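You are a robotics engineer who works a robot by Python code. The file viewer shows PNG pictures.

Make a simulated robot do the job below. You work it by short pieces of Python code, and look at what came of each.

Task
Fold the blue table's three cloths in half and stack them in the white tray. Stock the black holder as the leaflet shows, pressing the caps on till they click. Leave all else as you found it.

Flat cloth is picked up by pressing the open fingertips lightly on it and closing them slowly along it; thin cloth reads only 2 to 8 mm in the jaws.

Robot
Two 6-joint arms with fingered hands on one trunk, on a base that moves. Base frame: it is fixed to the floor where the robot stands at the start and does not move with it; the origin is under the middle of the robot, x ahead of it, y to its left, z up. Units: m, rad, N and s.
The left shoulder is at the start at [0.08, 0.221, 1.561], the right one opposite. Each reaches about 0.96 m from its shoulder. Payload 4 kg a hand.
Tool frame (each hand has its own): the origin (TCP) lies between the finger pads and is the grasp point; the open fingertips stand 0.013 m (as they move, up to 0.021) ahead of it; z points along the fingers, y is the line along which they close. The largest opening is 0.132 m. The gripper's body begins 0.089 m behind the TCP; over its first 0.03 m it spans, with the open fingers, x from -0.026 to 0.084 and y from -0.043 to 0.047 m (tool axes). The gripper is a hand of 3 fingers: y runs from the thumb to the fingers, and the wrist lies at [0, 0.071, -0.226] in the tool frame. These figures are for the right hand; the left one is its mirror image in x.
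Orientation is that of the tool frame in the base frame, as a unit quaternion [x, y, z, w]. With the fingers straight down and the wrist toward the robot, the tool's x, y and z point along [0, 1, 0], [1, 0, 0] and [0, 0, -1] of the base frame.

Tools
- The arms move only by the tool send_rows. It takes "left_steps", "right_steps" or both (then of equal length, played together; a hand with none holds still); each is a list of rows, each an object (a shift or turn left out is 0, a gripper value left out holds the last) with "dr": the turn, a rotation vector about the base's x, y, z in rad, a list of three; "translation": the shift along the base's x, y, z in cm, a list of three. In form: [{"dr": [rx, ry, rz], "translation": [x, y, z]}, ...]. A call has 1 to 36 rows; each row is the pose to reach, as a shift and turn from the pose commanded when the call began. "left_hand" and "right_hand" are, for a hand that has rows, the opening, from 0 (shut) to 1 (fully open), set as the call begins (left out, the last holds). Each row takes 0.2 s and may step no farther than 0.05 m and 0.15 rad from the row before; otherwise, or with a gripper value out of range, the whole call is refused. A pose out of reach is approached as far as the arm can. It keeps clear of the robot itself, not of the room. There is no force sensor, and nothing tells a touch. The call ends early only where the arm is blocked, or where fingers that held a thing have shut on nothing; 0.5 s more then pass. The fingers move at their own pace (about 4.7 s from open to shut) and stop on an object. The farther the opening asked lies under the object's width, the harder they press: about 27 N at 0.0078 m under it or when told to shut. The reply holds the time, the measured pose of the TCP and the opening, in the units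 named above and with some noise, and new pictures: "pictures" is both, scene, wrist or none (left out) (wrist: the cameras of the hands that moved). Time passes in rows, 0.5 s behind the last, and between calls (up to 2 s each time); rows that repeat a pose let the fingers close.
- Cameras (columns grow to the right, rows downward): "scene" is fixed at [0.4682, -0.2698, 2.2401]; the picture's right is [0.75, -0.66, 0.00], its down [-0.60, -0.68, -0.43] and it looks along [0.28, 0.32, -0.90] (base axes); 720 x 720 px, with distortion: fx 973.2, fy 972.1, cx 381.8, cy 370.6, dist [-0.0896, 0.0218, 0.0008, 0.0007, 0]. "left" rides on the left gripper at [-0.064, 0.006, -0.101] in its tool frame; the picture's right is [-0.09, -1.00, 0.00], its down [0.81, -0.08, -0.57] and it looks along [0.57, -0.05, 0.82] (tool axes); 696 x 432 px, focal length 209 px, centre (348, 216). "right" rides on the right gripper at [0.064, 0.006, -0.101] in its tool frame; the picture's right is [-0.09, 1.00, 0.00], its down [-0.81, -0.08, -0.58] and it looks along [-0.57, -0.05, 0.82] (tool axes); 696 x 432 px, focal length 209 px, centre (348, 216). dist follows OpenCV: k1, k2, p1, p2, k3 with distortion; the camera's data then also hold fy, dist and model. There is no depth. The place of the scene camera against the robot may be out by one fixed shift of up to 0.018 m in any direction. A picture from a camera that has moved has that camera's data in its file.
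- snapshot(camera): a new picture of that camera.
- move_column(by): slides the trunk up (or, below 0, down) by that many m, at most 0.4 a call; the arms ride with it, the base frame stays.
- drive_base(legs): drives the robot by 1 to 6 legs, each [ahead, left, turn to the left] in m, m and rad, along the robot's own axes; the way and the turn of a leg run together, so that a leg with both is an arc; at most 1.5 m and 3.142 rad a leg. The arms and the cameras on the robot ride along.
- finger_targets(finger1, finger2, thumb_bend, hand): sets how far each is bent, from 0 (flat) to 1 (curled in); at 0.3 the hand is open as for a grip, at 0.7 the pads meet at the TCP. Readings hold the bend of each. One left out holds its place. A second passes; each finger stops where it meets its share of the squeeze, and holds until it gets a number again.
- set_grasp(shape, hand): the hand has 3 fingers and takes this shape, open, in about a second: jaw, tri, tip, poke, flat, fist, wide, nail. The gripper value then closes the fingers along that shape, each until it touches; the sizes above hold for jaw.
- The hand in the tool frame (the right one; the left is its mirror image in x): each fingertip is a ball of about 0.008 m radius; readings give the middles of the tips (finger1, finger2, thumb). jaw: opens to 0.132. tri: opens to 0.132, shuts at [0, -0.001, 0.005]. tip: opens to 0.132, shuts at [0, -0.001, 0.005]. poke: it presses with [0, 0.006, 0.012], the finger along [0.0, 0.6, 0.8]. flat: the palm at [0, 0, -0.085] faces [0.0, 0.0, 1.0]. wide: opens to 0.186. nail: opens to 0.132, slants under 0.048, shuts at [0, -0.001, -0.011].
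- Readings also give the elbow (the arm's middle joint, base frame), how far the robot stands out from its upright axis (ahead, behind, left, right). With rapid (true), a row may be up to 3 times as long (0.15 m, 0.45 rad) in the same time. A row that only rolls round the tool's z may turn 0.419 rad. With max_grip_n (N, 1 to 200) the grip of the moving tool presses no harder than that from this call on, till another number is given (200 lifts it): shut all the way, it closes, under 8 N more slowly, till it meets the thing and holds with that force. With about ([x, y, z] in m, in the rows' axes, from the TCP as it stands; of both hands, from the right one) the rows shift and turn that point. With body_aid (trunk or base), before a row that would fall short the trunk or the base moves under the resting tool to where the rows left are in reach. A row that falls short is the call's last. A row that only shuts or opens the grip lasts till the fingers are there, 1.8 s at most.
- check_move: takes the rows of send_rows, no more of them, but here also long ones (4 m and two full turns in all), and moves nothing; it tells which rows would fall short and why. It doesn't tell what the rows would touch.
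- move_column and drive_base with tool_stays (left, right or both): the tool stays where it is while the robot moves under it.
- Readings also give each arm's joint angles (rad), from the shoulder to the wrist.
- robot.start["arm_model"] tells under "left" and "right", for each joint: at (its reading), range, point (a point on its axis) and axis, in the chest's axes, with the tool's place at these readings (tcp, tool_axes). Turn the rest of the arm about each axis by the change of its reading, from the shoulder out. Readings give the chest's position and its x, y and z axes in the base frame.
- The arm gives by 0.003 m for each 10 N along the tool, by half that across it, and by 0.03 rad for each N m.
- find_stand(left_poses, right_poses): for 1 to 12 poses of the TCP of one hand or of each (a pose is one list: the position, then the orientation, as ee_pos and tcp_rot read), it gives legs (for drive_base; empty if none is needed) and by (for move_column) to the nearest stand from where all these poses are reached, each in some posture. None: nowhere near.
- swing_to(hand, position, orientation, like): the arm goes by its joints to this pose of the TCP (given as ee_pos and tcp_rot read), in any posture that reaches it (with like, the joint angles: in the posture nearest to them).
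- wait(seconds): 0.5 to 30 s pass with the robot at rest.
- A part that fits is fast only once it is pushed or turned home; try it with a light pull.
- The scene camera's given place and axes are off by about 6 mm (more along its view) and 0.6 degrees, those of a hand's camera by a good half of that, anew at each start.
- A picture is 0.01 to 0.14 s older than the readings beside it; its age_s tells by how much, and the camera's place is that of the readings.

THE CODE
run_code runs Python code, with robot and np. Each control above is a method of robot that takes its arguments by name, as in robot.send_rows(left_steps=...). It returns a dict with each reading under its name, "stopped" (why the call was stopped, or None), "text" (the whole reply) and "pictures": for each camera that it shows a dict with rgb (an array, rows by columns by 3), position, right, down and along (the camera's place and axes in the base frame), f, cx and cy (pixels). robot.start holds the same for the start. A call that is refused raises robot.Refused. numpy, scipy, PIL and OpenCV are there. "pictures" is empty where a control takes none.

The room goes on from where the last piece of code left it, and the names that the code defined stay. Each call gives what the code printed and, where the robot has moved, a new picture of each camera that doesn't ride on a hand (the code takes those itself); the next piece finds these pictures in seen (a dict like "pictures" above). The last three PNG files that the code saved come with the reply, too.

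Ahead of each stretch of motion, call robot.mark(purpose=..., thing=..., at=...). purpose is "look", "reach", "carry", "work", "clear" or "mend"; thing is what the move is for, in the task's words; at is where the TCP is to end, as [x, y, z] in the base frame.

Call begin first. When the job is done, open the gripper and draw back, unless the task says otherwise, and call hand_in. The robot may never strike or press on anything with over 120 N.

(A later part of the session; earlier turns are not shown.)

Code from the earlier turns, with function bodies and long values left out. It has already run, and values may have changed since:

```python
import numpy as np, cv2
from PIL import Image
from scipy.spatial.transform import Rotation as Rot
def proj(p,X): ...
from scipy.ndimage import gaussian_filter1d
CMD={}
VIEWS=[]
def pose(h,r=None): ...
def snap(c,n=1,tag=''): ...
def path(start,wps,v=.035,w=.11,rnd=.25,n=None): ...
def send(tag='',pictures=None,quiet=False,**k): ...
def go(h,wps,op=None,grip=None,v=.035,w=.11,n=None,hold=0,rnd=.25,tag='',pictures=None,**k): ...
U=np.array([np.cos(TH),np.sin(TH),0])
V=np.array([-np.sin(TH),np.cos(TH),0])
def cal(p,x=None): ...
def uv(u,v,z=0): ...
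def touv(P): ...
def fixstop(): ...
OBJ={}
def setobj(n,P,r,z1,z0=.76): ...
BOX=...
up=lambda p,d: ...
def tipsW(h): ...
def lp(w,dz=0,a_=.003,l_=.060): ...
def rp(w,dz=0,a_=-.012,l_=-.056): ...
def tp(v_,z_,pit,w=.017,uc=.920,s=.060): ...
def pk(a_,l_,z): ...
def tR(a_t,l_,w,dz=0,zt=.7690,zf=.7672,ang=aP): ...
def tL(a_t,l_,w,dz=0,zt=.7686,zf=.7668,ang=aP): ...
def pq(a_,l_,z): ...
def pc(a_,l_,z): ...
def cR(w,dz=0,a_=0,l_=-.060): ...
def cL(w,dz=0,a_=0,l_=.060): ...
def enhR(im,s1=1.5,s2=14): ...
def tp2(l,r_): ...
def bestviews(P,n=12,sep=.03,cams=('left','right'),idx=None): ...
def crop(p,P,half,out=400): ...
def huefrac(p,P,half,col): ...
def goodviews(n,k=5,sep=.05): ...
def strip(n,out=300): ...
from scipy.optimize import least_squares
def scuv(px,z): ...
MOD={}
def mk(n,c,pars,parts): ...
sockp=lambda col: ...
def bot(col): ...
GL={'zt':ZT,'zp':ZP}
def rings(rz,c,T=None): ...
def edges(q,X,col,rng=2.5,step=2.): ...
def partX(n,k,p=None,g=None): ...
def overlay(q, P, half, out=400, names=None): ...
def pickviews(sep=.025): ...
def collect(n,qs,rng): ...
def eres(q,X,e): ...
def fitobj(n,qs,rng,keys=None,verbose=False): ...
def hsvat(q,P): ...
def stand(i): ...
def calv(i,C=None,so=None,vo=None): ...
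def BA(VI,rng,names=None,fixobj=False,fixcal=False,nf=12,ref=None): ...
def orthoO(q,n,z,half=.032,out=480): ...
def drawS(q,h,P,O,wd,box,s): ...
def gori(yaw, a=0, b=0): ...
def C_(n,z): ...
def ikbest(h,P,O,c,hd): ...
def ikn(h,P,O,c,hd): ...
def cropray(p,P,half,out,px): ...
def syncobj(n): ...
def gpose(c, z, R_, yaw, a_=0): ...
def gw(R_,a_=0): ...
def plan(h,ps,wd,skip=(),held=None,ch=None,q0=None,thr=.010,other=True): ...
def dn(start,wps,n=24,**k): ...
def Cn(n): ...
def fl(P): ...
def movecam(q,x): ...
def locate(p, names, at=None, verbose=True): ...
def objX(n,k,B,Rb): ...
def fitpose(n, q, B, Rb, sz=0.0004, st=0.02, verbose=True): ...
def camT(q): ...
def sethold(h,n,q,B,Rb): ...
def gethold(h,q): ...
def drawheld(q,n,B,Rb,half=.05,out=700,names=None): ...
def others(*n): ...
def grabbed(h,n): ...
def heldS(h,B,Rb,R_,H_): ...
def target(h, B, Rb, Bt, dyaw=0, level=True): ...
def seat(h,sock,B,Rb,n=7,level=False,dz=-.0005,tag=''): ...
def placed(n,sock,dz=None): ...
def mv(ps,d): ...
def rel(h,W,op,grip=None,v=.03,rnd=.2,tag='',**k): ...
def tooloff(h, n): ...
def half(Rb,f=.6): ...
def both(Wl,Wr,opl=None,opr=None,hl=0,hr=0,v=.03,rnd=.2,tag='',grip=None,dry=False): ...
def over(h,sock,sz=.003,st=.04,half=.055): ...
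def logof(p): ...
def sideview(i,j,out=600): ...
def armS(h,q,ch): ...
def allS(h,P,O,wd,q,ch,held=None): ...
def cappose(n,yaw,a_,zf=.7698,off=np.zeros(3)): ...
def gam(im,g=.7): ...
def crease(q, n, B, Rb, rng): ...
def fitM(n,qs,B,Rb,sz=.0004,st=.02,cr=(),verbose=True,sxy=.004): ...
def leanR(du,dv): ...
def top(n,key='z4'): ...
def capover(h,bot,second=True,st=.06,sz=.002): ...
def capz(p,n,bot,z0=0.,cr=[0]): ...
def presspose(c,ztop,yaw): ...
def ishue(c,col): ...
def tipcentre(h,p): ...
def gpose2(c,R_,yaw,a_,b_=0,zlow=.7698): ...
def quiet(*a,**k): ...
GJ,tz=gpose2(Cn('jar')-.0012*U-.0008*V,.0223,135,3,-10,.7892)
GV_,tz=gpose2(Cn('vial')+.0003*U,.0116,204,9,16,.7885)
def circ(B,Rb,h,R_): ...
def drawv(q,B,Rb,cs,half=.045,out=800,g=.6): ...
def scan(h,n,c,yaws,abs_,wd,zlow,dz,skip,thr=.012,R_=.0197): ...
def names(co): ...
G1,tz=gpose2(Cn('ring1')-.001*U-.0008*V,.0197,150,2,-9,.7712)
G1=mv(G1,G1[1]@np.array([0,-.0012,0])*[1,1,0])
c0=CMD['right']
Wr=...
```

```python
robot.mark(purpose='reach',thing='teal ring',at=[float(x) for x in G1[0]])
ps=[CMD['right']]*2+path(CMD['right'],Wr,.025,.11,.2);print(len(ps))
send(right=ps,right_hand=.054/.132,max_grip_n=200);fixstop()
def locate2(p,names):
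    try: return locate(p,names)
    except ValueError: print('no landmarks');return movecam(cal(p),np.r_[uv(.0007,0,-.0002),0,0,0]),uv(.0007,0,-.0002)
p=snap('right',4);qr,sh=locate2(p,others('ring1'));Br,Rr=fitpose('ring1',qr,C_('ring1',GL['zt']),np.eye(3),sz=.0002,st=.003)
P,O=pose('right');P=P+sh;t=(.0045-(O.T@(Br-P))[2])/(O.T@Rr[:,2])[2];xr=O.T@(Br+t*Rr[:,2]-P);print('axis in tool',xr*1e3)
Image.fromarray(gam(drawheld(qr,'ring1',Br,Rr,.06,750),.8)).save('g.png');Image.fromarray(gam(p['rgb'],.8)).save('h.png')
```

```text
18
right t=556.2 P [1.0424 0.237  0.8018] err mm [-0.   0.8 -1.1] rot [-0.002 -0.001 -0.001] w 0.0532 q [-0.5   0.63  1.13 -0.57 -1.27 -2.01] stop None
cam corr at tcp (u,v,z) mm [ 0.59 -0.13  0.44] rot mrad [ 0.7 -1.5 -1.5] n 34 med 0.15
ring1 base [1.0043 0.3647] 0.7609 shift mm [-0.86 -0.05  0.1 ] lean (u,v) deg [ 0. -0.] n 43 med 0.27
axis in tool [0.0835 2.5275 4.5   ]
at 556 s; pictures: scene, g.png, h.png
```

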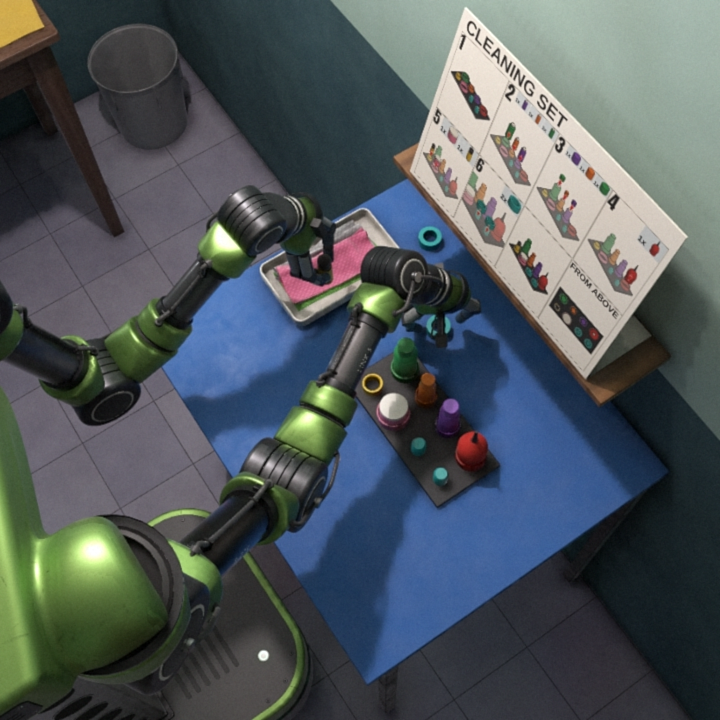

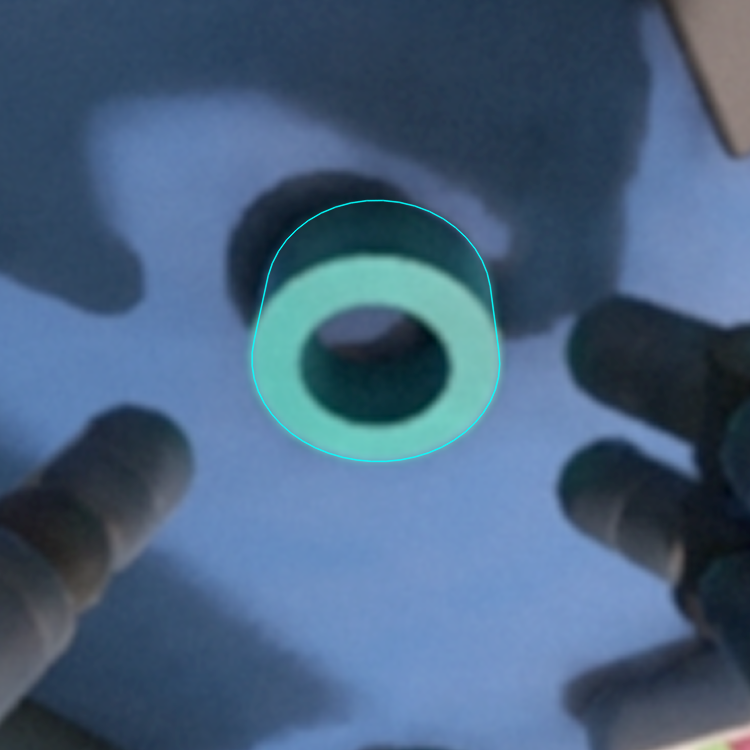

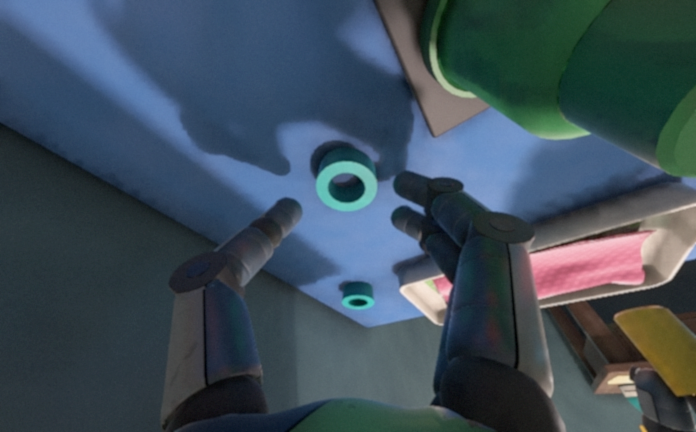

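```python
go('right',[up(G1,.0004)],n=5)
go('right',[CMD['right']],op=0,grip=14,n=1)
p=snap('right',4);qr,sh=locate2(p,others('ring1'));Br,Rr=fitpose('ring1',qr,C_('ring1',GL['zt']),np.eye(3),sz=.0002,st=.02)
sethold('right','ring1',qr,Br,Rr);MOD['ring1']['gone']=True;OBJ.pop('ring1',None)
Image.fromarray(gam(drawheld(qr,'ring1',Br,Rr,.045,800),.8)).save('g.png')
```

```text
right t=557.7 P [1.0423 0.2368 0.7786] err mm [-0.1  0.6 -0.7] rot [-0.002 -0.001 -0.001] w 0.0532 q [-0.5   0.62  1.07 -0.59 -1.21 -1.97] stop None
right t=559.4 P [1.0423 0.2367 0.7782] err mm [-0.1  0.5 -1.1] rot [-0.002 -0.001 -0.001] w 0.0328 q [-0.5   0.62  1.07 -0.59 -1.21 -1.97] stop None
cam corr at tcp (u,v,z) mm [ 0.35 -0.08  0.42] rot mrad [ 0.7 -1.2 -0.9] n 37 med 0.15
ring1 base [1.0022 0.367 ] 0.7608 shift mm [-2.97  2.21 -0.01] lean (u,v) deg [-0.2  0.3] n 31 med 0.21
at 559 s; pictures: scene, g.png
```

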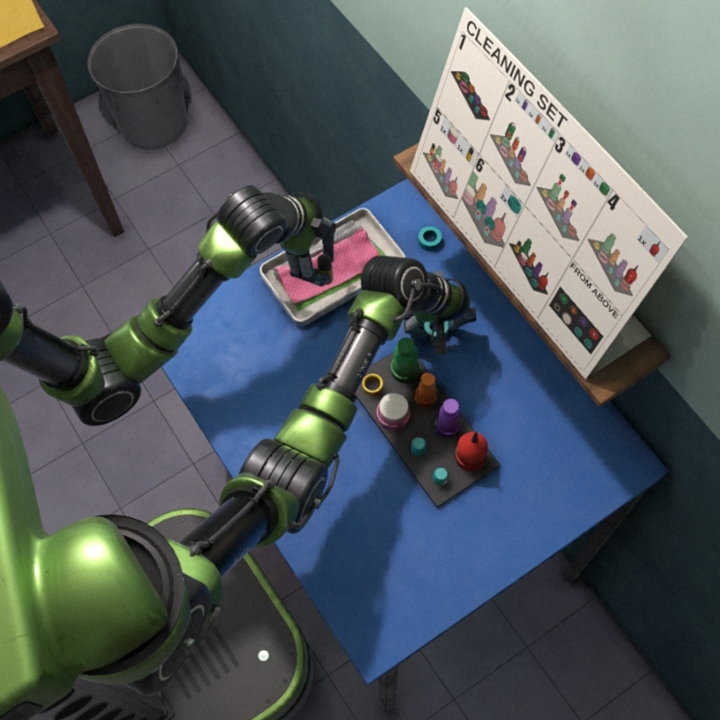

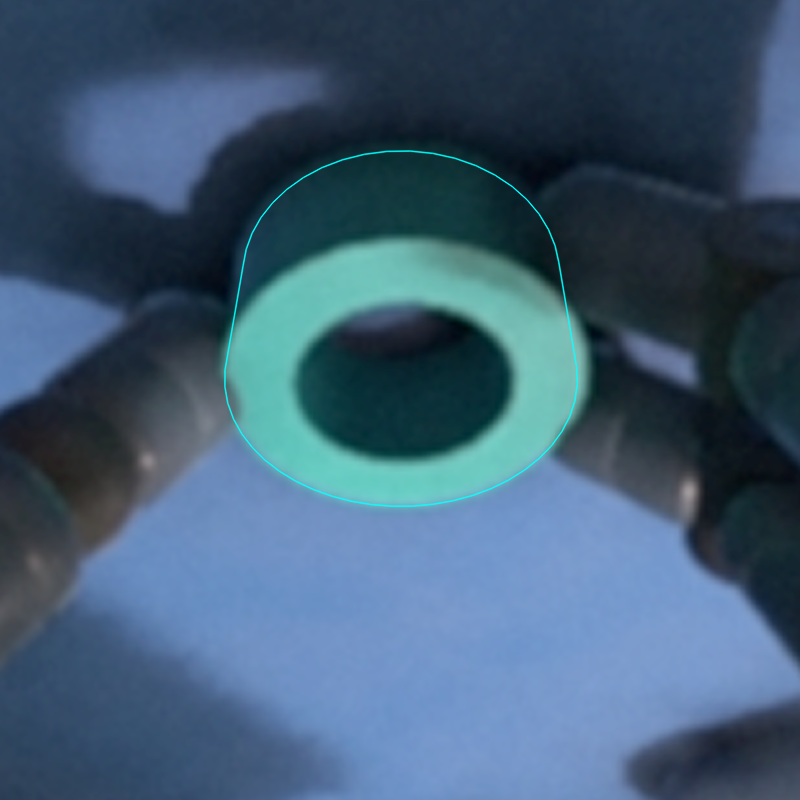

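```python
from scipy.ndimage import map_coordinates, gaussian_filter
def ringedges(q,B,Rb,H,Ro,Ri,rng=5.,n=72):
    # sub-pixel edges of the ring's bright top face
    I=q['rgb'].astype(float);F=I[...,1]-I[...,0]*.9
    t=np.linspace(0,2*np.pi,n,endpoint=False);out=[]
    for R_,sg in((Ro,1),(Ri,-1)):
        X=B+np.stack([R_*np.cos(t),R_*np.sin(t),H+0*t],1)@Rb.T;w=proj(q,X)
        tg=np.roll(w,-1,0)-np.roll(w,1,0);nr=np.stack([tg[:,1],-tg[:,0]],1);nr/=np.linalg.norm(nr,axis=1)[:,None]
        nr*=np.sign(((w-w.mean(0))*nr).sum(1))[:,None]*sg
        s=np.arange(-rng,rng+.01,.25);E=[]
        for w_,n_ in zip(w,nr):
            pp=w_+s[:,None]*n_;f=map_coordinates(F,[pp[:,1],pp[:,0]],order=3,mode='nearest');g=-np.gradient(gaussian_filter1d(f,2))
            k=g.argmax()
            if 1<k<len(s)-2 and g[k]>1.2:
                d=.5*(g[k-1]-g[k+1])/(g[k-1]-2*g[k]+g[k+1]);E.append(w_+(s[k]+d*.25)*n_)
        out.append(np.array(E))
    return out
def rayq(q,w):
    # invert proj numerically onto a plane
    return None
def ringres(q,E,B,Rb,H,R_):
    t=np.linspace(0,2*np.pi,721);w=proj(q,B+np.stack([R_*np.cos(t),R_*np.sin(t),H+0*t],1)@Rb.T);c=w.mean(0)
    k=np.linalg.norm(E[:,None]-w[None,:-1],axis=2).argmin(1);tg=w[k+1]-w[k];nr=np.stack([tg[:,1],-tg[:,0]],1);nr/=np.linalg.norm(nr,axis=1)[:,None]
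    return ((E-w[k])*nr).sum(1)
def ringfit(q,B,Rb,H,Ro,Ri,free='pose',sz=.004,st=.08,verbose=True):
    x=np.zeros(5)
    def T(x):
        if free=='size': return B+[x[0],x[1],0],Rb,Ro+x[2],Ri+x[3]
        R_=Rot.from_rotvec([x[3],x[4],0]).as_matrix()@Rb;return B+Rb[:,2]*H+x[:3]-R_[:,2]*H,R_,Ro,Ri
    for rng in(5,3,2.5):
        b_,r_,ro,ri=T(x);Eo,Ei=ringedges(q,b_,r_,H,ro,ri,rng)
        def f(x):
            b_,r_,ro,ri=T(x);r=np.r_[ringres(q,Eo,b_,r_,H,ro),ringres(q,Ei,b_,r_,H,ri)];r=np.sign(r)*.3*np.sqrt(np.log1p((r/.3)**2))/.6
            return np.r_[r,x[:2]/.005,x[2]/sz,x[3:]/st]
        s_=least_squares(f,x,x_scale=.001,diff_step=None);x=s_.x
    b_,r_,ro,ri=T(x)
    if verbose: print('ring base',touv(b_).round(4),b_[2].round(4),'lean',np.degrees([r_[:,2]@U,r_[:,2]@V]).round(1),'R',round(ro,5),round(ri,5),'n',len(Eo),len(Ei),'med px',(np.median(np.abs(s_.fun))*.6).round(2))
    return b_,r_,ro,ri
def drawring(q,B,Rb,H,Ro,Ri,names=('peg1','peg2'),half=.04,out=750):
    P=B+Rb[:,2]*.01;im=gam(overlay(q,P,half,out,list(names)),.75);w=proj(q,P)[0];sc_=out/(2*q['f']*half/((P-q['position'])@q['along']))
    for h,R_ in((H,Ro),(H,Ri),(0,Ro),(0,Ri)):
        z=(proj(q,circ(B,Rb,h,R_))-w)*sc_+out/2;cv2.polylines(im,[(z*16).astype(np.int32)],True,(255,0,255),1,cv2.LINE_AA,4)
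    return im
rv=[v for v in VIEWS if v['cam']=='right'];qh,_=locate2(rv[-2],others('ring1'))
HR=.0192
bh,_,RO,RI=ringfit(qh,uv(1.0043,.3647,.7608),np.eye(3),HR,.0198,.0123,free='size')
ringfit(qh,bh,np.eye(3),HR,RO,RI)
b1,r1,_,_=ringfit(qr,Br,Rr,HR,RO,RI)
Image.fromarray(np.hstack([drawring(qh,bh,np.eye(3),HR,RO,RI),drawring(qr,b1,r1,HR,RO,RI)])).save('g.png')
```

```text
cam corr at tcp (u,v,z) mm [ 0.59 -0.13  0.44] rot mrad [ 0.7 -1.5 -1.5] n 34 med 0.15
ring base [1.0041 0.3642] 0.7608 lean [0. 0.] R 0.02013 0.01207 n 72 72 med px 0.09
ring base [1.004  0.3643] 0.7608 lean [ 0.2 -0.1] R 0.02013 0.01207 n 72 72 med px 0.08
ring base [1.001  0.3652] 0.7619 lean [-1.7  1.1] R 0.02013 0.01207 n 72 72 med px 0.11
at 559 s; pictures: g.png
```

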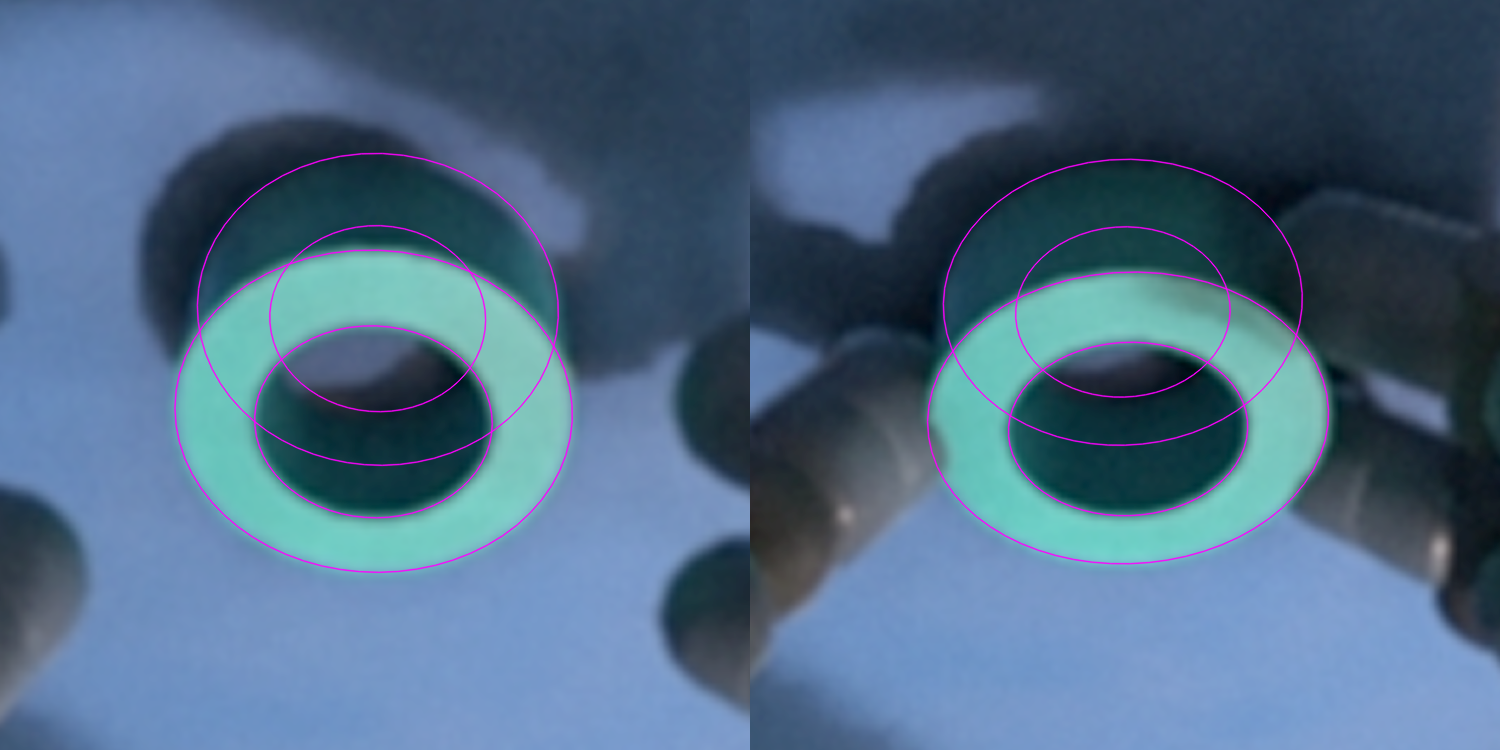

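```python
sethold('right','ring1',qr,b1,r1);Br,Rr=b1,r1
TR=target('right',Br,Rr,C_('peg2',.7944+.008)-uv(0,.0004,0),-14,level=True)
c0=CMD['right'];hs=heldS('right',Br,Rr,.02,.019)
Wr=[up(c0,.03),mv(c0,uv(-.012,-.03,.085)),(uv(.955,.275,.897),c0[1]),(uv(.895,.225,.897),TR[1]),mv(TR,uv(-.002,.008,.055)),TR]
plan('right',dn(c0,Wr,36,rnd=.2),.034,held=hs,thr=.02,other=False)
plan('right',dn(TR,[up(TR,-.034)],4),.046,thr=.02,other=False)
# left: vial pose now
pl=snap('left',6);ql,_=locate2(pl,others('vial'));Bl,Rl=gethold('left',ql)
Bl2,Rl2=fitpose('vial',ql,Bl,Rl,sz=.002,st=.03)
Image.fromarray(drawv(ql,Bl,Rl,[(0,.0118),(.0392,.0118),(.060,.0102)])).save('g.png')
TV=target('left',Bl,Rl,C_('ysock',.7866+.006),0,True)
cl=CMD['left']
Wl=[mv(TV,uv(.004,.07,.035)),mv(TV,uv(0,.008,.018)),TV]
plan('left',dn(cl,Wl,20,rnd=.2),.018,held=heldS('left',Bl,Rl,.012,.06),thr=.02,other=False)
both(Wl,Wr,hl=9,v=.021,dry=True)
```

```text
right ik err 0.0000 margin 0.27 j6max -1.20 [-0.21  0.1   1.98 -0.49 -1.54 -2.22] {'peg2': (-0.0009, 36, 46), 'pbottle_n': (0.0161, 24, 46), 'gbottle_n': (0.0109, 10, 3), 'blower': (0.0113, 34, 25), 'blower_n': (0.008, 27, 25), 'shelf': (0.018, 9, 37), 'holder': (0.0179, 0, 3), 'table': (-0.0078, 0, 46)}
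right ik err 0.0000 margin 0.46 j6max -1.46 [-0.21  0.07  1.91 -0.49 -1.46 -2.17] {'rsock': (0.011, 3, 24), 'peg1': (0.014, 4, 14), 'peg2': (0.008, 3, 0), 'blower': (0.0115, 4, 24), 'holder': (0.0026, 4, 0), 'table': (0.01, 4, 0)}
cam corr at tcp (u,v,z) mm [ 0.17 -0.07  0.33] rot mrad [-0.5 -1.3 -0.1] n 50 med 0.09
vial base [0.8849 0.5168] 0.8347 shift mm [-0.1  -0.76  0.87] lean (u,v) deg [1.1 1.1] n 31 med 0.19
left ik err 0.0000 margin 0.44 j6max -1.43 [-0.48  0.12  1.96 -0.52 -1.45 -2.15] {'ysock': (0.0003, 20, 46), 'gbottle': (0.0155, 20, 27), 'gbottle_n': (0.0199, 20, 27), 'holder': (0.0188, 20, 46)}
rows 21 gap between arms (np.float64(0.06), 20)
at 559 s; pictures: g.png
```

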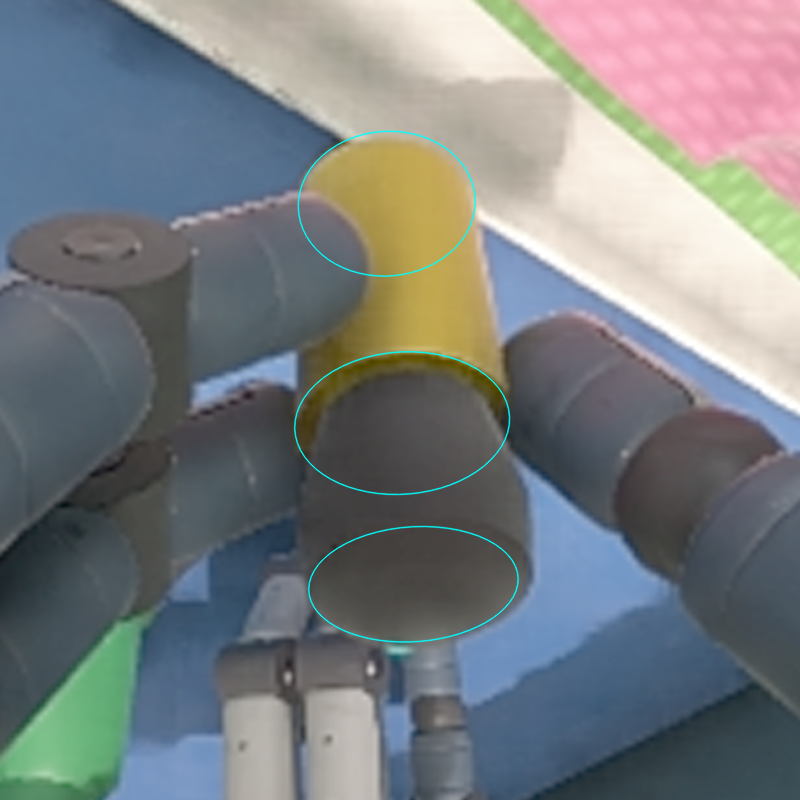

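```python
Wr=[up(c0,.03),mv(c0,uv(-.006,-.026,.088)),(uv(.955,.280,.901),c0[1]),(uv(.878,.228,.899),TR[1]),mv(TR,uv(-.006,.012,.055)),TR]
plan('right',dn(c0,Wr,36,rnd=.2),.034,held=hs,thr=.02,other=False)
both(Wl,Wr,hl=9,v=.021,dry=True)
```

```text
right ik err 0.0000 margin 0.24 j6max -1.20 [-0.21  0.1   1.98 -0.49 -1.54 -2.22] {'peg2': (-0.0009, 36, 46), 'gbottle_n': (0.0164, 10, 3), 'blower': (0.0115, 34, 25), 'blower_n': (0.0151, 28, 26), 'shelf': (0.0129, 9, 37), 'holder': (0.0179, 0, 3), 'table': (-0.0078, 0, 46)}
rows 22 gap between arms (np.float64(0.06), 20)
at 559 s; pictures: none, as the robot has not moved
```

```python
robot.mark(purpose='carry',thing='vial (left hand) and teal ring (right hand)',at=[float(x) for x in up(TV,-.025)[0]])
both(Wl,Wr,hl=9,v=.021);fixstop()
ql,Bl,Rl=over('left','ysock',half=.045,sz=.0015,st=.025)
il=np.array(Image.open('g.png'))
p=snap('right',6);qr,sh=locate(p,others('ring1','vial'));Br,Rr=gethold('right',qr)
print('pred',(touv(Br)-touv(Cn('peg2')))*1e3,Br[2])
Br,Rr,_,_=ringfit(qr,Br,Rr,HR,RO,RI);print((touv(Br)-touv(Cn('peg2')))*1e3)
Image.fromarray(np.hstack([gam(il,.8),drawring(qr,Br,Rr,HR,RO,RI,out=900)])).save('g.png')
Image.fromarray(np.hstack([gam(ql['rgb'],.8),gam(p['rgb'],.8)])).save('h.png')
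```

```text
rows 22 gap between arms (np.float64(0.06), 20)
left t=565.4 P [0.8872 0.233  0.8301] err mm [-0.6  0.5 -0.7] rot [ 0.001  0.003 -0.002] w 0.0172 q [-0.48  0.11  1.97 -0.52 -1.45 -2.15] stop None
right t=565.4 P [0.8659 0.0373 0.8191] err mm [-0.8  0.7 -0.5] rot [-0.    -0.004  0.003] w 0.0328 q [-0.22  0.09  2.   -0.5  -1.54 -2.21] stop None
cam corr at tcp (u,v,z) mm [-0.14 -0.26 -0.06] rot mrad [-0.2  0.2 -1.6] n 111 med 0.17
predicted off (u,v) mm [-0.72  0.5 ] z 0.7919 lean [ 0.2 -0.3]
vial base [0.8522 0.3375] 0.7928 shift mm [ 0.1  -0.3   0.92] lean (u,v) deg [0.4 0.5] n 25 med 0.29
measured off (u,v) mm [-0.62  0.19]
cam corr at tcp (u,v,z) mm [ 0.79  0.31 -0.64] rot mrad [ 0.1 -0.4 -0.5] n 85 med 0.42
pred [-0.2685 -0.2238] 0.8017463728165465
ring base [0.8514 0.1468] 0.802 lean [-0.2 -0.2] R 0.02013 0.01207 n 72 72 med px 0.16
[-0.1376 -0.5511]
at 565 s; pictures: scene, g.png, h.png
```

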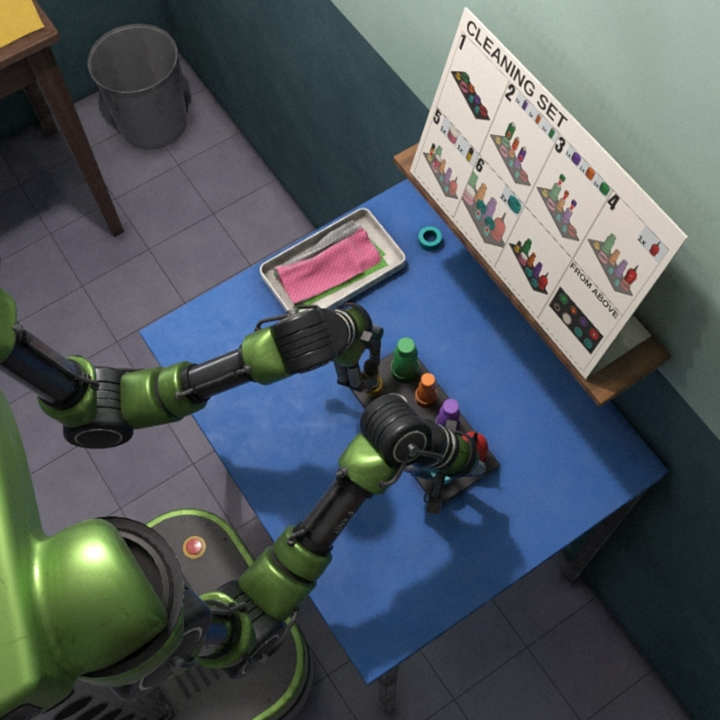

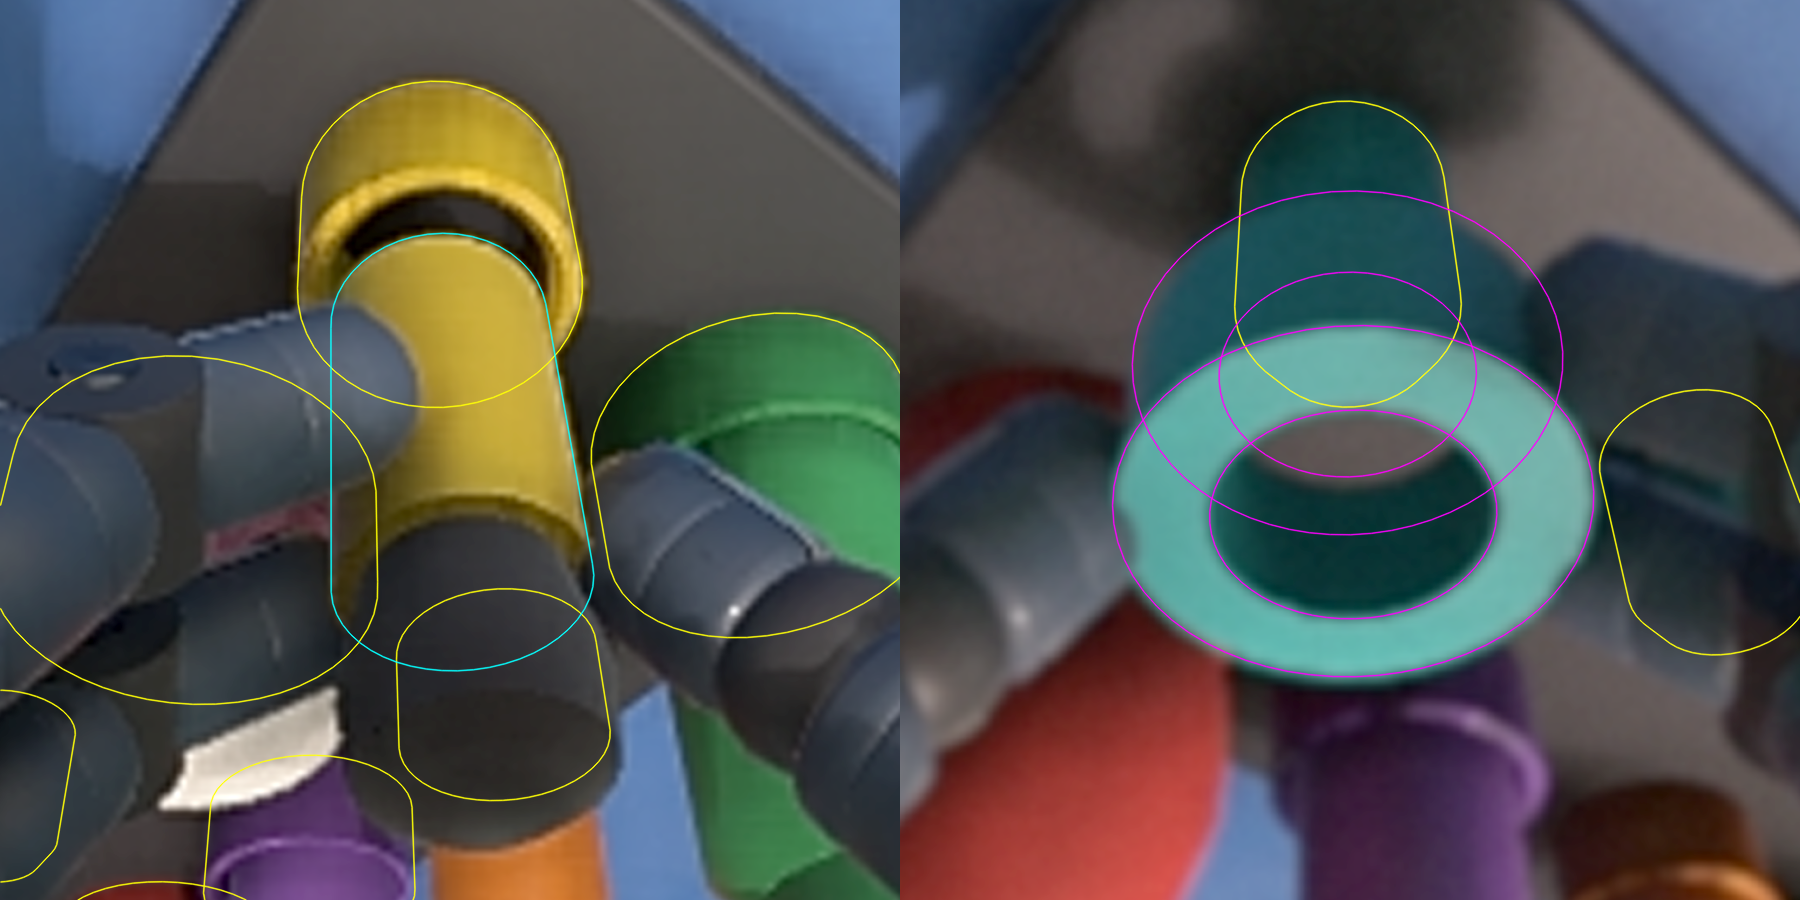

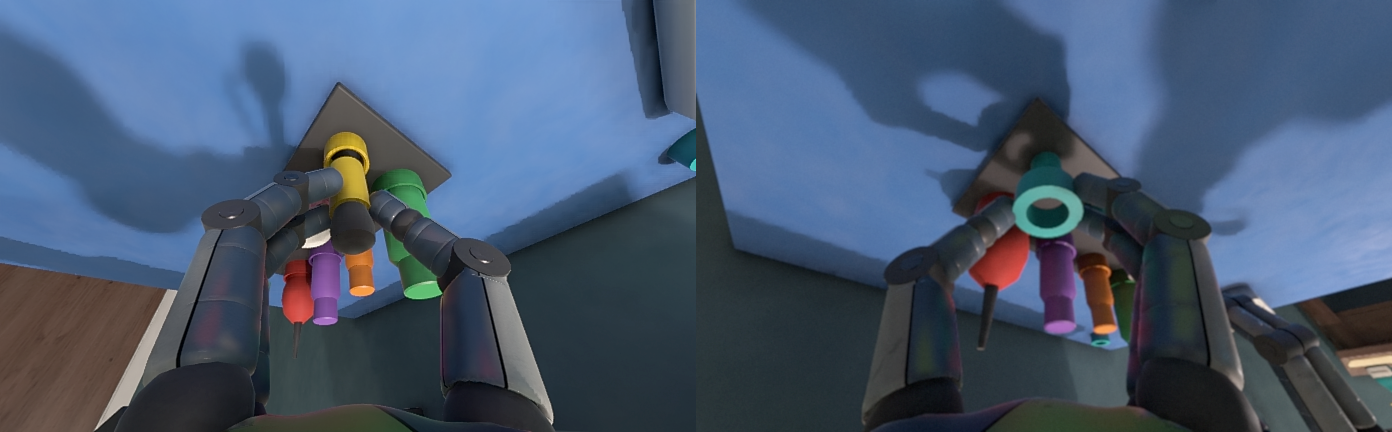

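```python
seat('left','ysock',Bl+uv(0,.0001,-.0005),Rl);fixstop()
ql,Bl,Rl=over('left','ysock',half=.045,sz=.0015,st=.025)
placed('vial','ysock');print(OBJ['vial'])
```

```text
left t=567.1 P [0.8882 0.233  0.8059] err mm [-0.2  0.9 -0.3] rot [ 0.005  0.001 -0.002] w 0.0172 q [-0.48  0.09  1.92 -0.52 -1.39 -2.12] stop None
cam corr at tcp (u,v,z) mm [-0.06 -0.04  0.01] rot mrad [-0.8  0.2 -1.4] n 116 med 0.2
predicted off (u,v) mm [0.28 0.64] z 0.7677 lean [ 0.2 -0.3]
no edges
measured off (u,v) mm [0.28 0.64]
(array([0.8877, 0.2302]), 0.0118, 0.76, 0.8273404298105821)
at 567 s; pictures: scene, g.png
```

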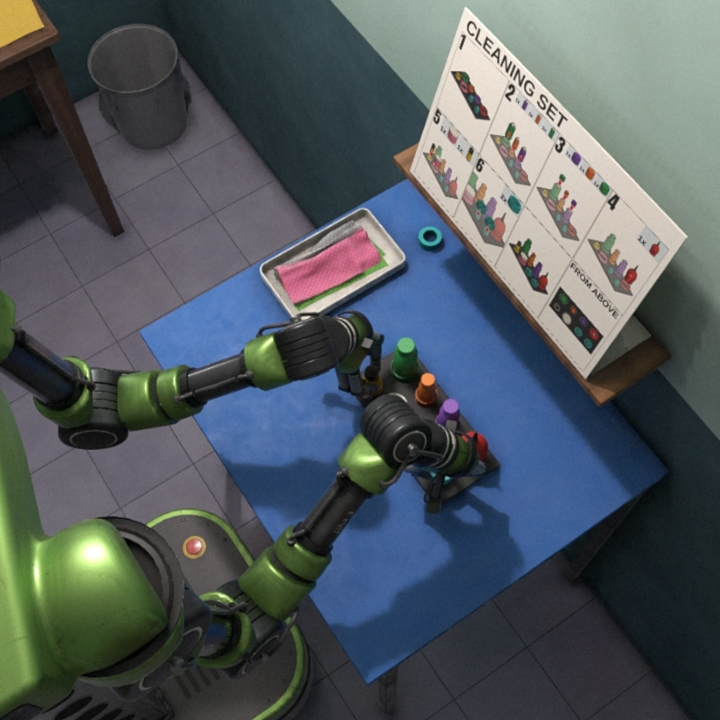

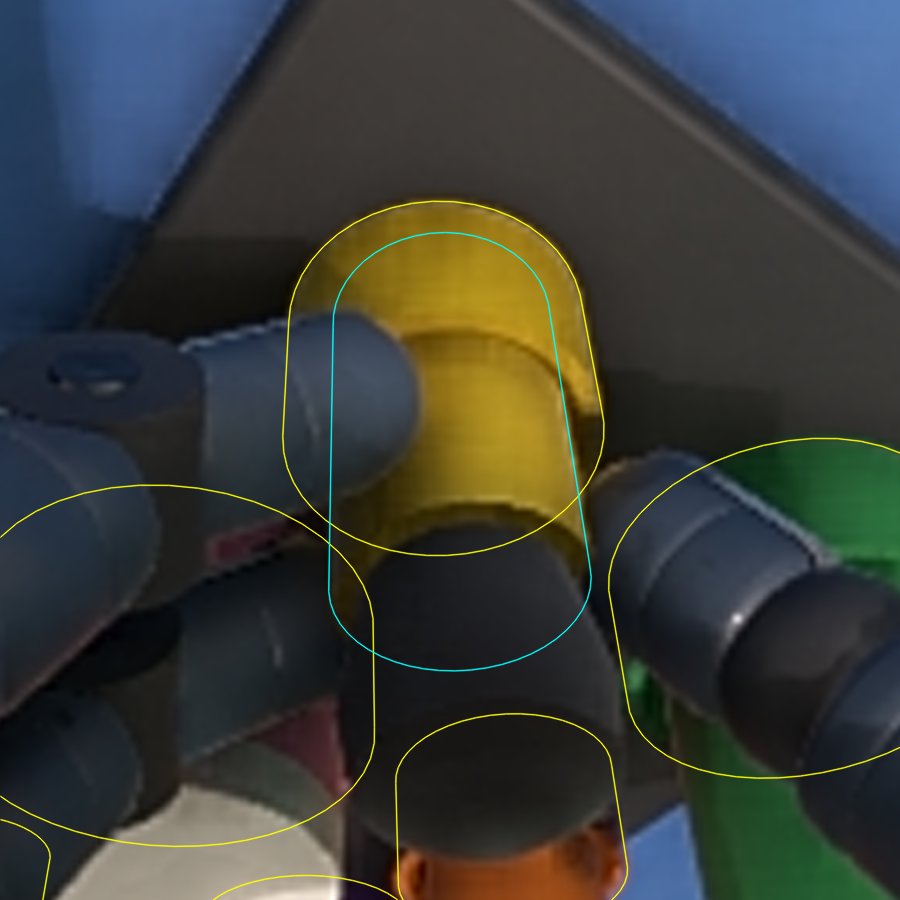

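```python
def boxlines(q,b_,im,sc_=1,off=(0,0),col=(0,255,255)):
    import itertools
    C=[np.array(c) for c in itertools.product(*b_)]
    for i,a_ in enumerate(C):
        for b2 in C[i+1:]:
            if (a_!=b2).sum()==1:
                L=np.array([uv(*(a_+(b2-a_)*t)) for t in np.linspace(0,1,40)]);ok=(L-q['position'])@q['along']>.02
                if ok.sum()>1:
                    z=(proj(q,L[ok])-off+.5)*sc_-.5;cv2.polylines(im,[(np.clip(z,-5000,5000)*16).astype(np.int32)],False,col,1,cv2.LINE_AA,4)
ps_=snap('scene',4);qs_=cal(ps_)
im=np.array(Image.fromarray(ps_['rgb']).crop((330,120,490,280)).resize((900,900),Image.BICUBIC))
for n_ in('shelf','tray'): boxlines(qs_,BOX[n_],im,900/160,(330,120))
Image.fromarray(im).save('g.png')
lv=[v for v in VIEWS if v['cam']=='left']
cands=[v for v in lv if abs(v['tool'][0][2]-.851)<.003 and v['tool'][0][0]>1.09][-1:]+[v for v in lv if abs(v['tool'][0][2]-.8163)<.001][-1:]
ims=[]
for v_ in cands:
    im=np.array(Image.fromarray(gam(v_['rgb'],.7)).resize((1392,864),Image.BICUBIC))
    for n_ in('shelf','tray','brL','brR'): boxlines(cal(v_),BOX[n_],im,2)
    ims.append(im)
Image.fromarray(np.vstack(ims)).save('h.png')
```

```text
at 567 s; pictures: g.png, h.png
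```

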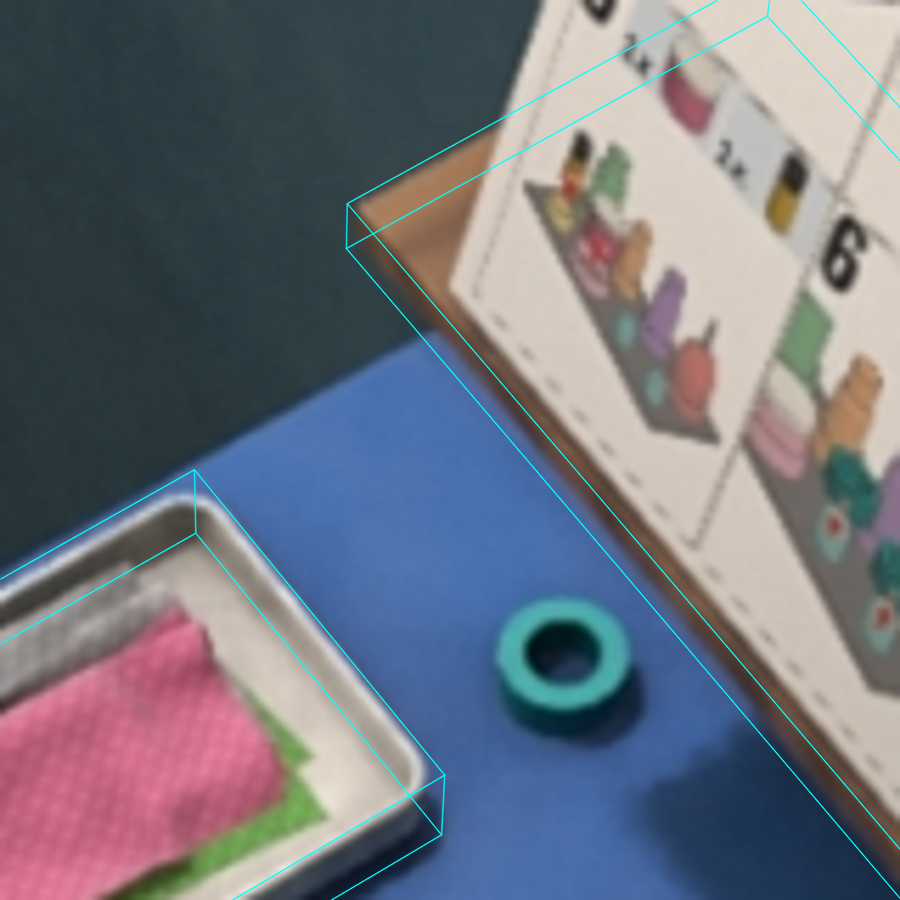

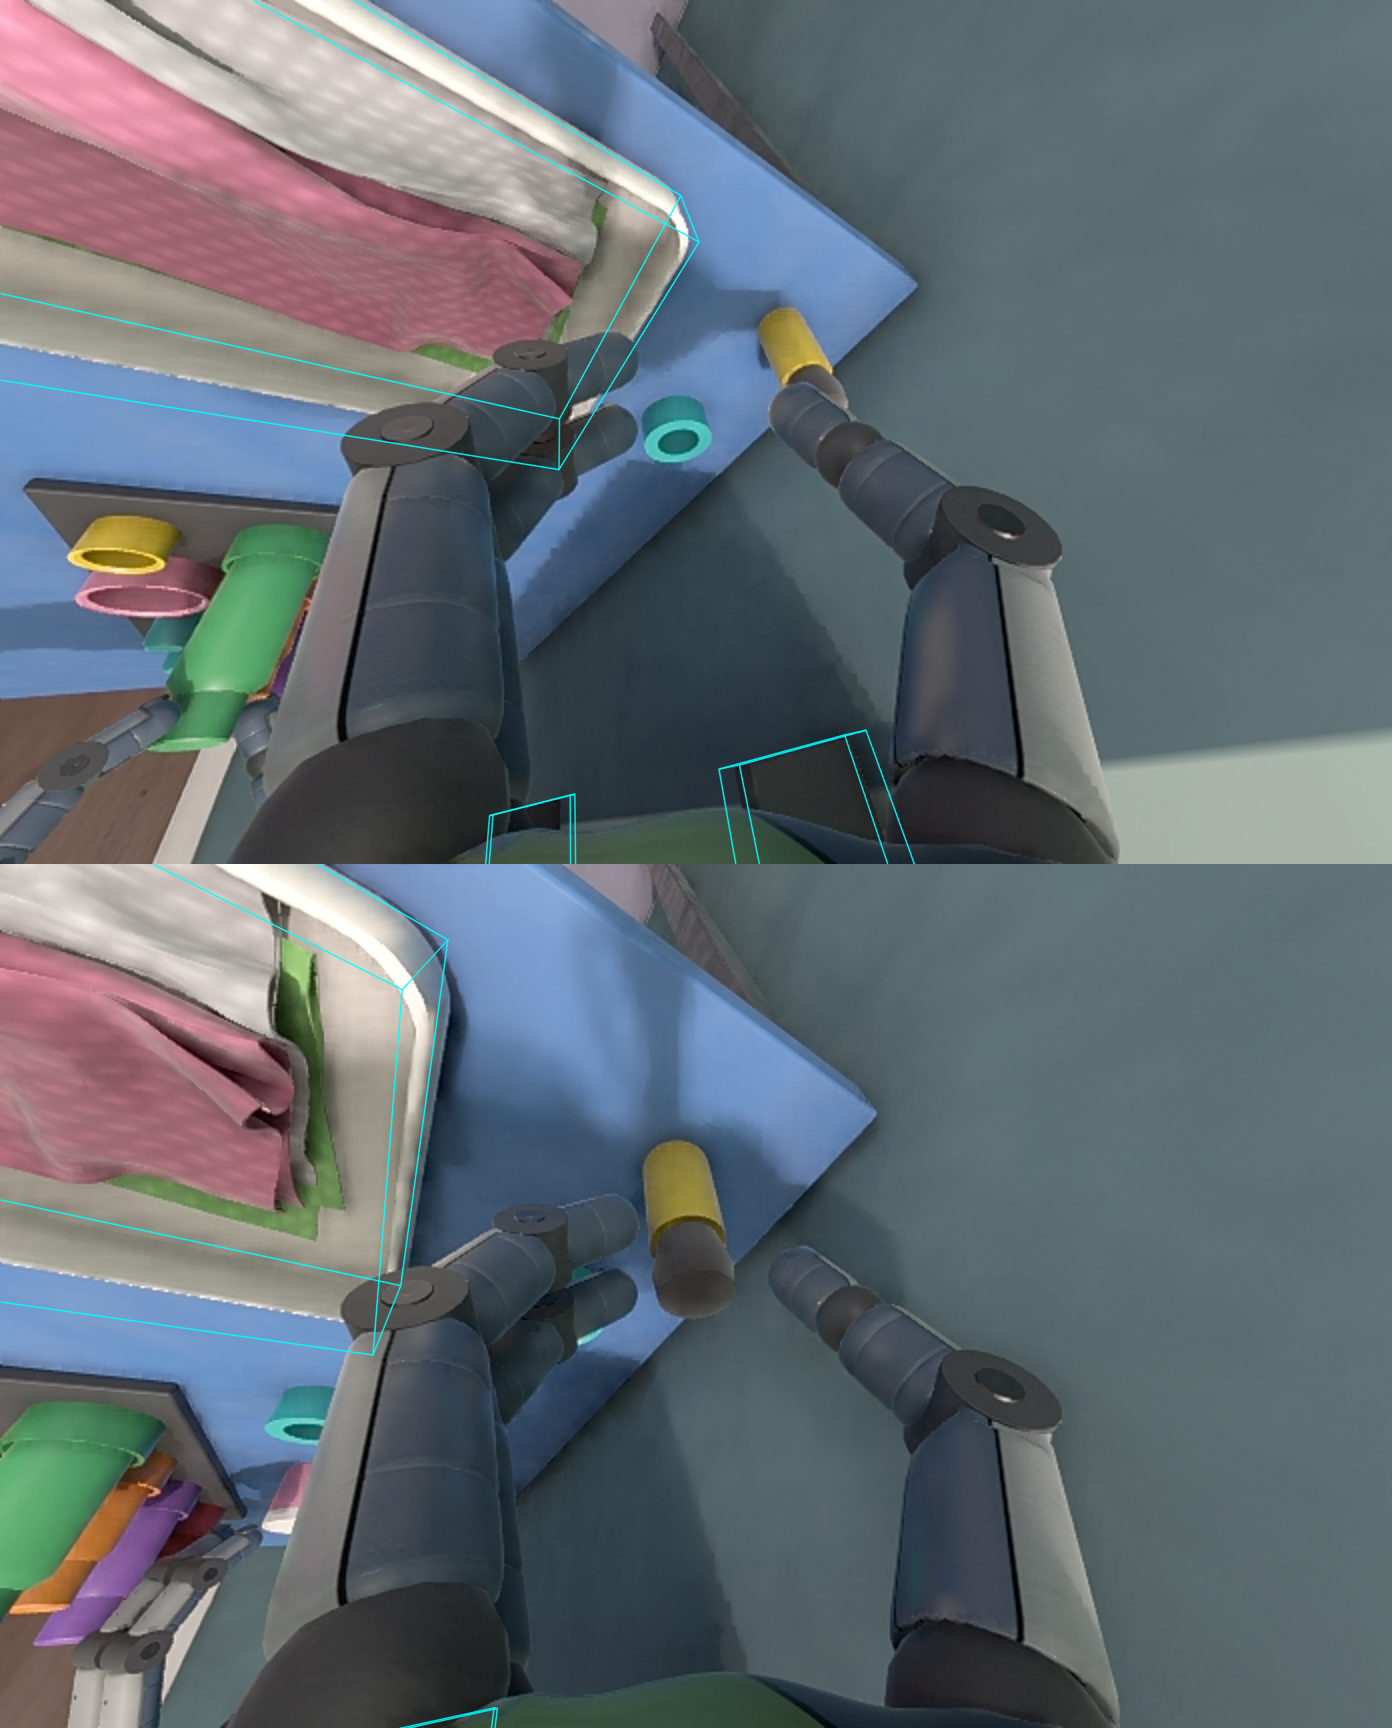

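```python
BOX['tray']=((0.808,1.036),(0.492,0.628),(0.76,0.788))
for yaw in(235,245,255):
    for a,b in((2,25),(2,28),(4,26)):
        G_,tz=gpose2(Cn('ring2'),.020,yaw,a,b,.7701)
        W_=[mv(G_,uv(-.008,.001,.02)),mv(G_,uv(-.04,.002,.055)),mv(G_,uv(-.09,-.005,.08))]
        s=quiet('left',dn(G_,W_,12),.054,skip=('table',),thr=.025,other=False)
        print(yaw,a,b,tz.round(4),s[s.index('err')+4:])
for yaw in(215,222,230):
    T_,tz=gpose2(Cn('peg1'),.020,yaw,2,27,.7701+.0074)
    setobj('ring_on2',Cn('peg2'),.0202,.7875)
    s=quiet('left',dn(up(T_,.04),[T_],4),.046,skip=('table','holder','peg1'),thr=.02,other=False);print(yaw,s[s.index('err')+4:]);OBJ.pop('ring_on2')
```

```text
235 2 25 [0.7802 0.7701 0.7777] 0.0000 margin 0.69 j6max -0.98 [-0.05  0.36  1.68 -0.42 -1.32 -2.02] {'ring2': (0.0067, 2, 24), 'shelf': (0.0087, 7, 45), 'leaflet': (0.0183, 7, 45), 'tray': (0.0064, 0, 16)}
235 2 28 [0.7814 0.7701 0.7782] 0.0000 margin 0.73 j6max -0.94 [-0.04  0.33  1.71 -0.39 -1.28 -2.  ] {'ring2': (0.0067, 1, 24), 'shelf': (0.0128, 6, 45), 'leaflet': (0.0239, 6, 45), 'tray': (0.0054, 0, 16)}
235 4 26 [0.7806 0.7701 0.7794] 0.0000 margin 0.71 j6max -0.97 [-0.06  0.34  1.7  -0.45 -1.29 -1.99] {'ring2': (0.0067, 1, 24), 'shelf': (0.0111, 6, 45), 'leaflet': (0.0208, 6, 45), 'tray': (0.0062, 0, 16)}
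245 2 25 [0.7802 0.7701 0.7777] 0.0000 margin 0.61 j6max -1.08 [-0.09  0.37  1.66 -0.55 -1.4  -1.84] {'ring2': (0.0069, 1, 24), 'shelf': (0.009, 7, 45), 'leaflet': (0.018, 7, 45), 'tray': (0.0132, 4, 12), 'brL': (0.0242, 0, 45)}
245 2 28 [0.7814 0.7701 0.7782] 0.0000 margin 0.65 j6max -1.04 [-0.08  0.34  1.69 -0.54 -1.36 -1.82] {'ring2': (0.0069, 1, 24), 'shelf': (0.0134, 6, 45), 'leaflet': (0.0231, 6, 45), 'tray': (0.0129, 0, 17)}
245 4 26 [0.7806 0.7701 0.7794] 0.0000 margin 0.62 j6max -1.07 [-0.1   0.36  1.68 -0.59 -1.38 -1.81] {'ring2': (0.0069, 1, 24), 'shelf': (0.0111, 6, 45), 'leaflet': (0.0205, 6, 45), 'tray': (0.0135, 4, 12)}
255 2 25 [0.7802 0.7701 0.7777] 0.0000 margin 0.51 j6max -1.19 [-0.13  0.4   1.63 -0.67 -1.5  -1.68] {'ring2': (0.0072, 1, 24), 'shelf': (0.0085, 7, 45), 'leaflet': (0.0139, 0, 46), 'tray': (0.0178, 4, 12), 'brL': (0.0229, 0, 45)}
255 2 28 [0.7814 0.7701 0.7782] 0.0000 margin 0.54 j6max -1.16 [-0.13  0.37  1.66 -0.66 -1.46 -1.65] {'ring2': (0.0072, 1, 24), 'shelf': (0.0133, 6, 45), 'leaflet': (0.0228, 6, 45), 'tray': (0.0181, 4, 12)}
255 4 26 [0.7806 0.7701 0.7794] 0.0000 margin 0.52 j6max -1.19 [-0.14  0.38  1.63 -0.71 -1.49 -1.65] {'ring2': (0.0072, 1, 24), 'shelf': (0.0105, 6, 45), 'leaflet': (0.0182, 0, 46), 'tray': (0.0182, 4, 12)}
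215 0.0000 margin 0.62 j6max -1.30 [-0.69  0.16  1.73 -0.61 -1.3  -1.68] {'psock': (0.0086, 4, 24), 'ksock': (0.0162, 4, 26), 'peg2': (0.0185, 3, 0), 'pbottle': (0.0129, 4, 24), 'pbottle_n': (0.0163, 4, 24), 'obottle': (0.0139, 4, 30), 'obottle_n': (0.0144, 4, 31), 'jar': (0.0097, 4, 29), 'ring_on2': (0.0097, 4, 0)}
222 0.0000 margin 0.54 j6max -1.38 [-0.72  0.18  1.71 -0.69 -1.38 -1.56] {'psock': (0.0121, 4, 24), 'ksock': (0.0118, 4, 26), 'peg2': (0.0152, 3, 0), 'pbottle': (0.0164, 4, 24), 'pbottle_n': (0.0197, 0, 24), 'obottle': (0.0176, 4, 30), 'obottle_n': (0.0191, 4, 31), 'jar': (0.0046, 4, 29), 'ring_on2': (0.0064, 4, 0)}
230 0.0000 margin 0.44 j6max -1.48 [-0.76  0.2   1.67 -0.76 -1.48 -1.43] {'psock': (0.0163, 4, 24), 'ksock': (0.0072, 4, 26), 'peg2': (0.0121, 4, 0), 'jar': (-0.0004, 4, 28), 'ring_on2': (0.0032, 4, 0)}
at 567 s; pictures: none, as the robot has not moved
```

```python
G2,tz=gpose2(Cn('ring2')+uv(-.0003,-.0005,0),.020,245,2,27,.7702);print(tz,touv(G2[0]),G2[0][2])
cl=CMD['left']
W1=[up(cl,.046),(cl[0]+uv(.012,.06,.056),gori(214,4,18))]
plan('left',dn(cl,W1,16,rnd=.2),.030,thr=.02)
W2=[(uv(.95,.44,.845),gori(236,2,25)),mv(G2,uv(-.065,-.045,.042)),mv(G2,uv(-.022,-.012,.027)),mv(G2,uv(-.004,-.001,.019))]
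plan('left',dn(W1[-1],W2,30,rnd=.2),.054,thr=.025)
plan('left',dn(W2[-1],[G2],5),.054,thr=.025)
```

```text
[0.7811 0.7702 0.7781] [1.0941 0.5165] 0.7808827385227038
left ik err 0.0000 margin 0.50 j6max -1.38 [-0.31  0.1   2.07 -0.42 -1.46 -2.23] {'gsock': (0.0176, 0, 24), 'ysock': (0.0048, 0, 12), 'ksock': (0.0135, 0, 0), 'gbottle': (0.0132, 0, 27), 'gbottle_n': (0.018, 0, 27), 'jar': (0.0107, 0, 0), 'vial': (0.0035, 5, 0)}
left ik err 0.0000 margin 0.50 j6max -1.11 [-0.07  0.55  1.18 -0.59 -1.11 -1.67] {'ring2': (0.0114, 28, 24), 'shelf': (0.0146, 30, 41), 'leaflet': (0.023, 30, 41), 'tray': (0.0156, 27, 12), 'table': (0.0201, 30, 12)}
left ik err 0.0000 margin 0.90 j6max -1.06 [-0.07  0.57  1.11 -0.61 -1.06 -1.63] {'ring2': (0.0063, 3, 24), 'shelf': (0.0146, 0, 41), 'leaflet': (0.023, 0, 41), 'tray': (0.0135, 5, 17), 'table': (0.0011, 5, 12)}
at 567 s; pictures: none, as the robot has not moved
```

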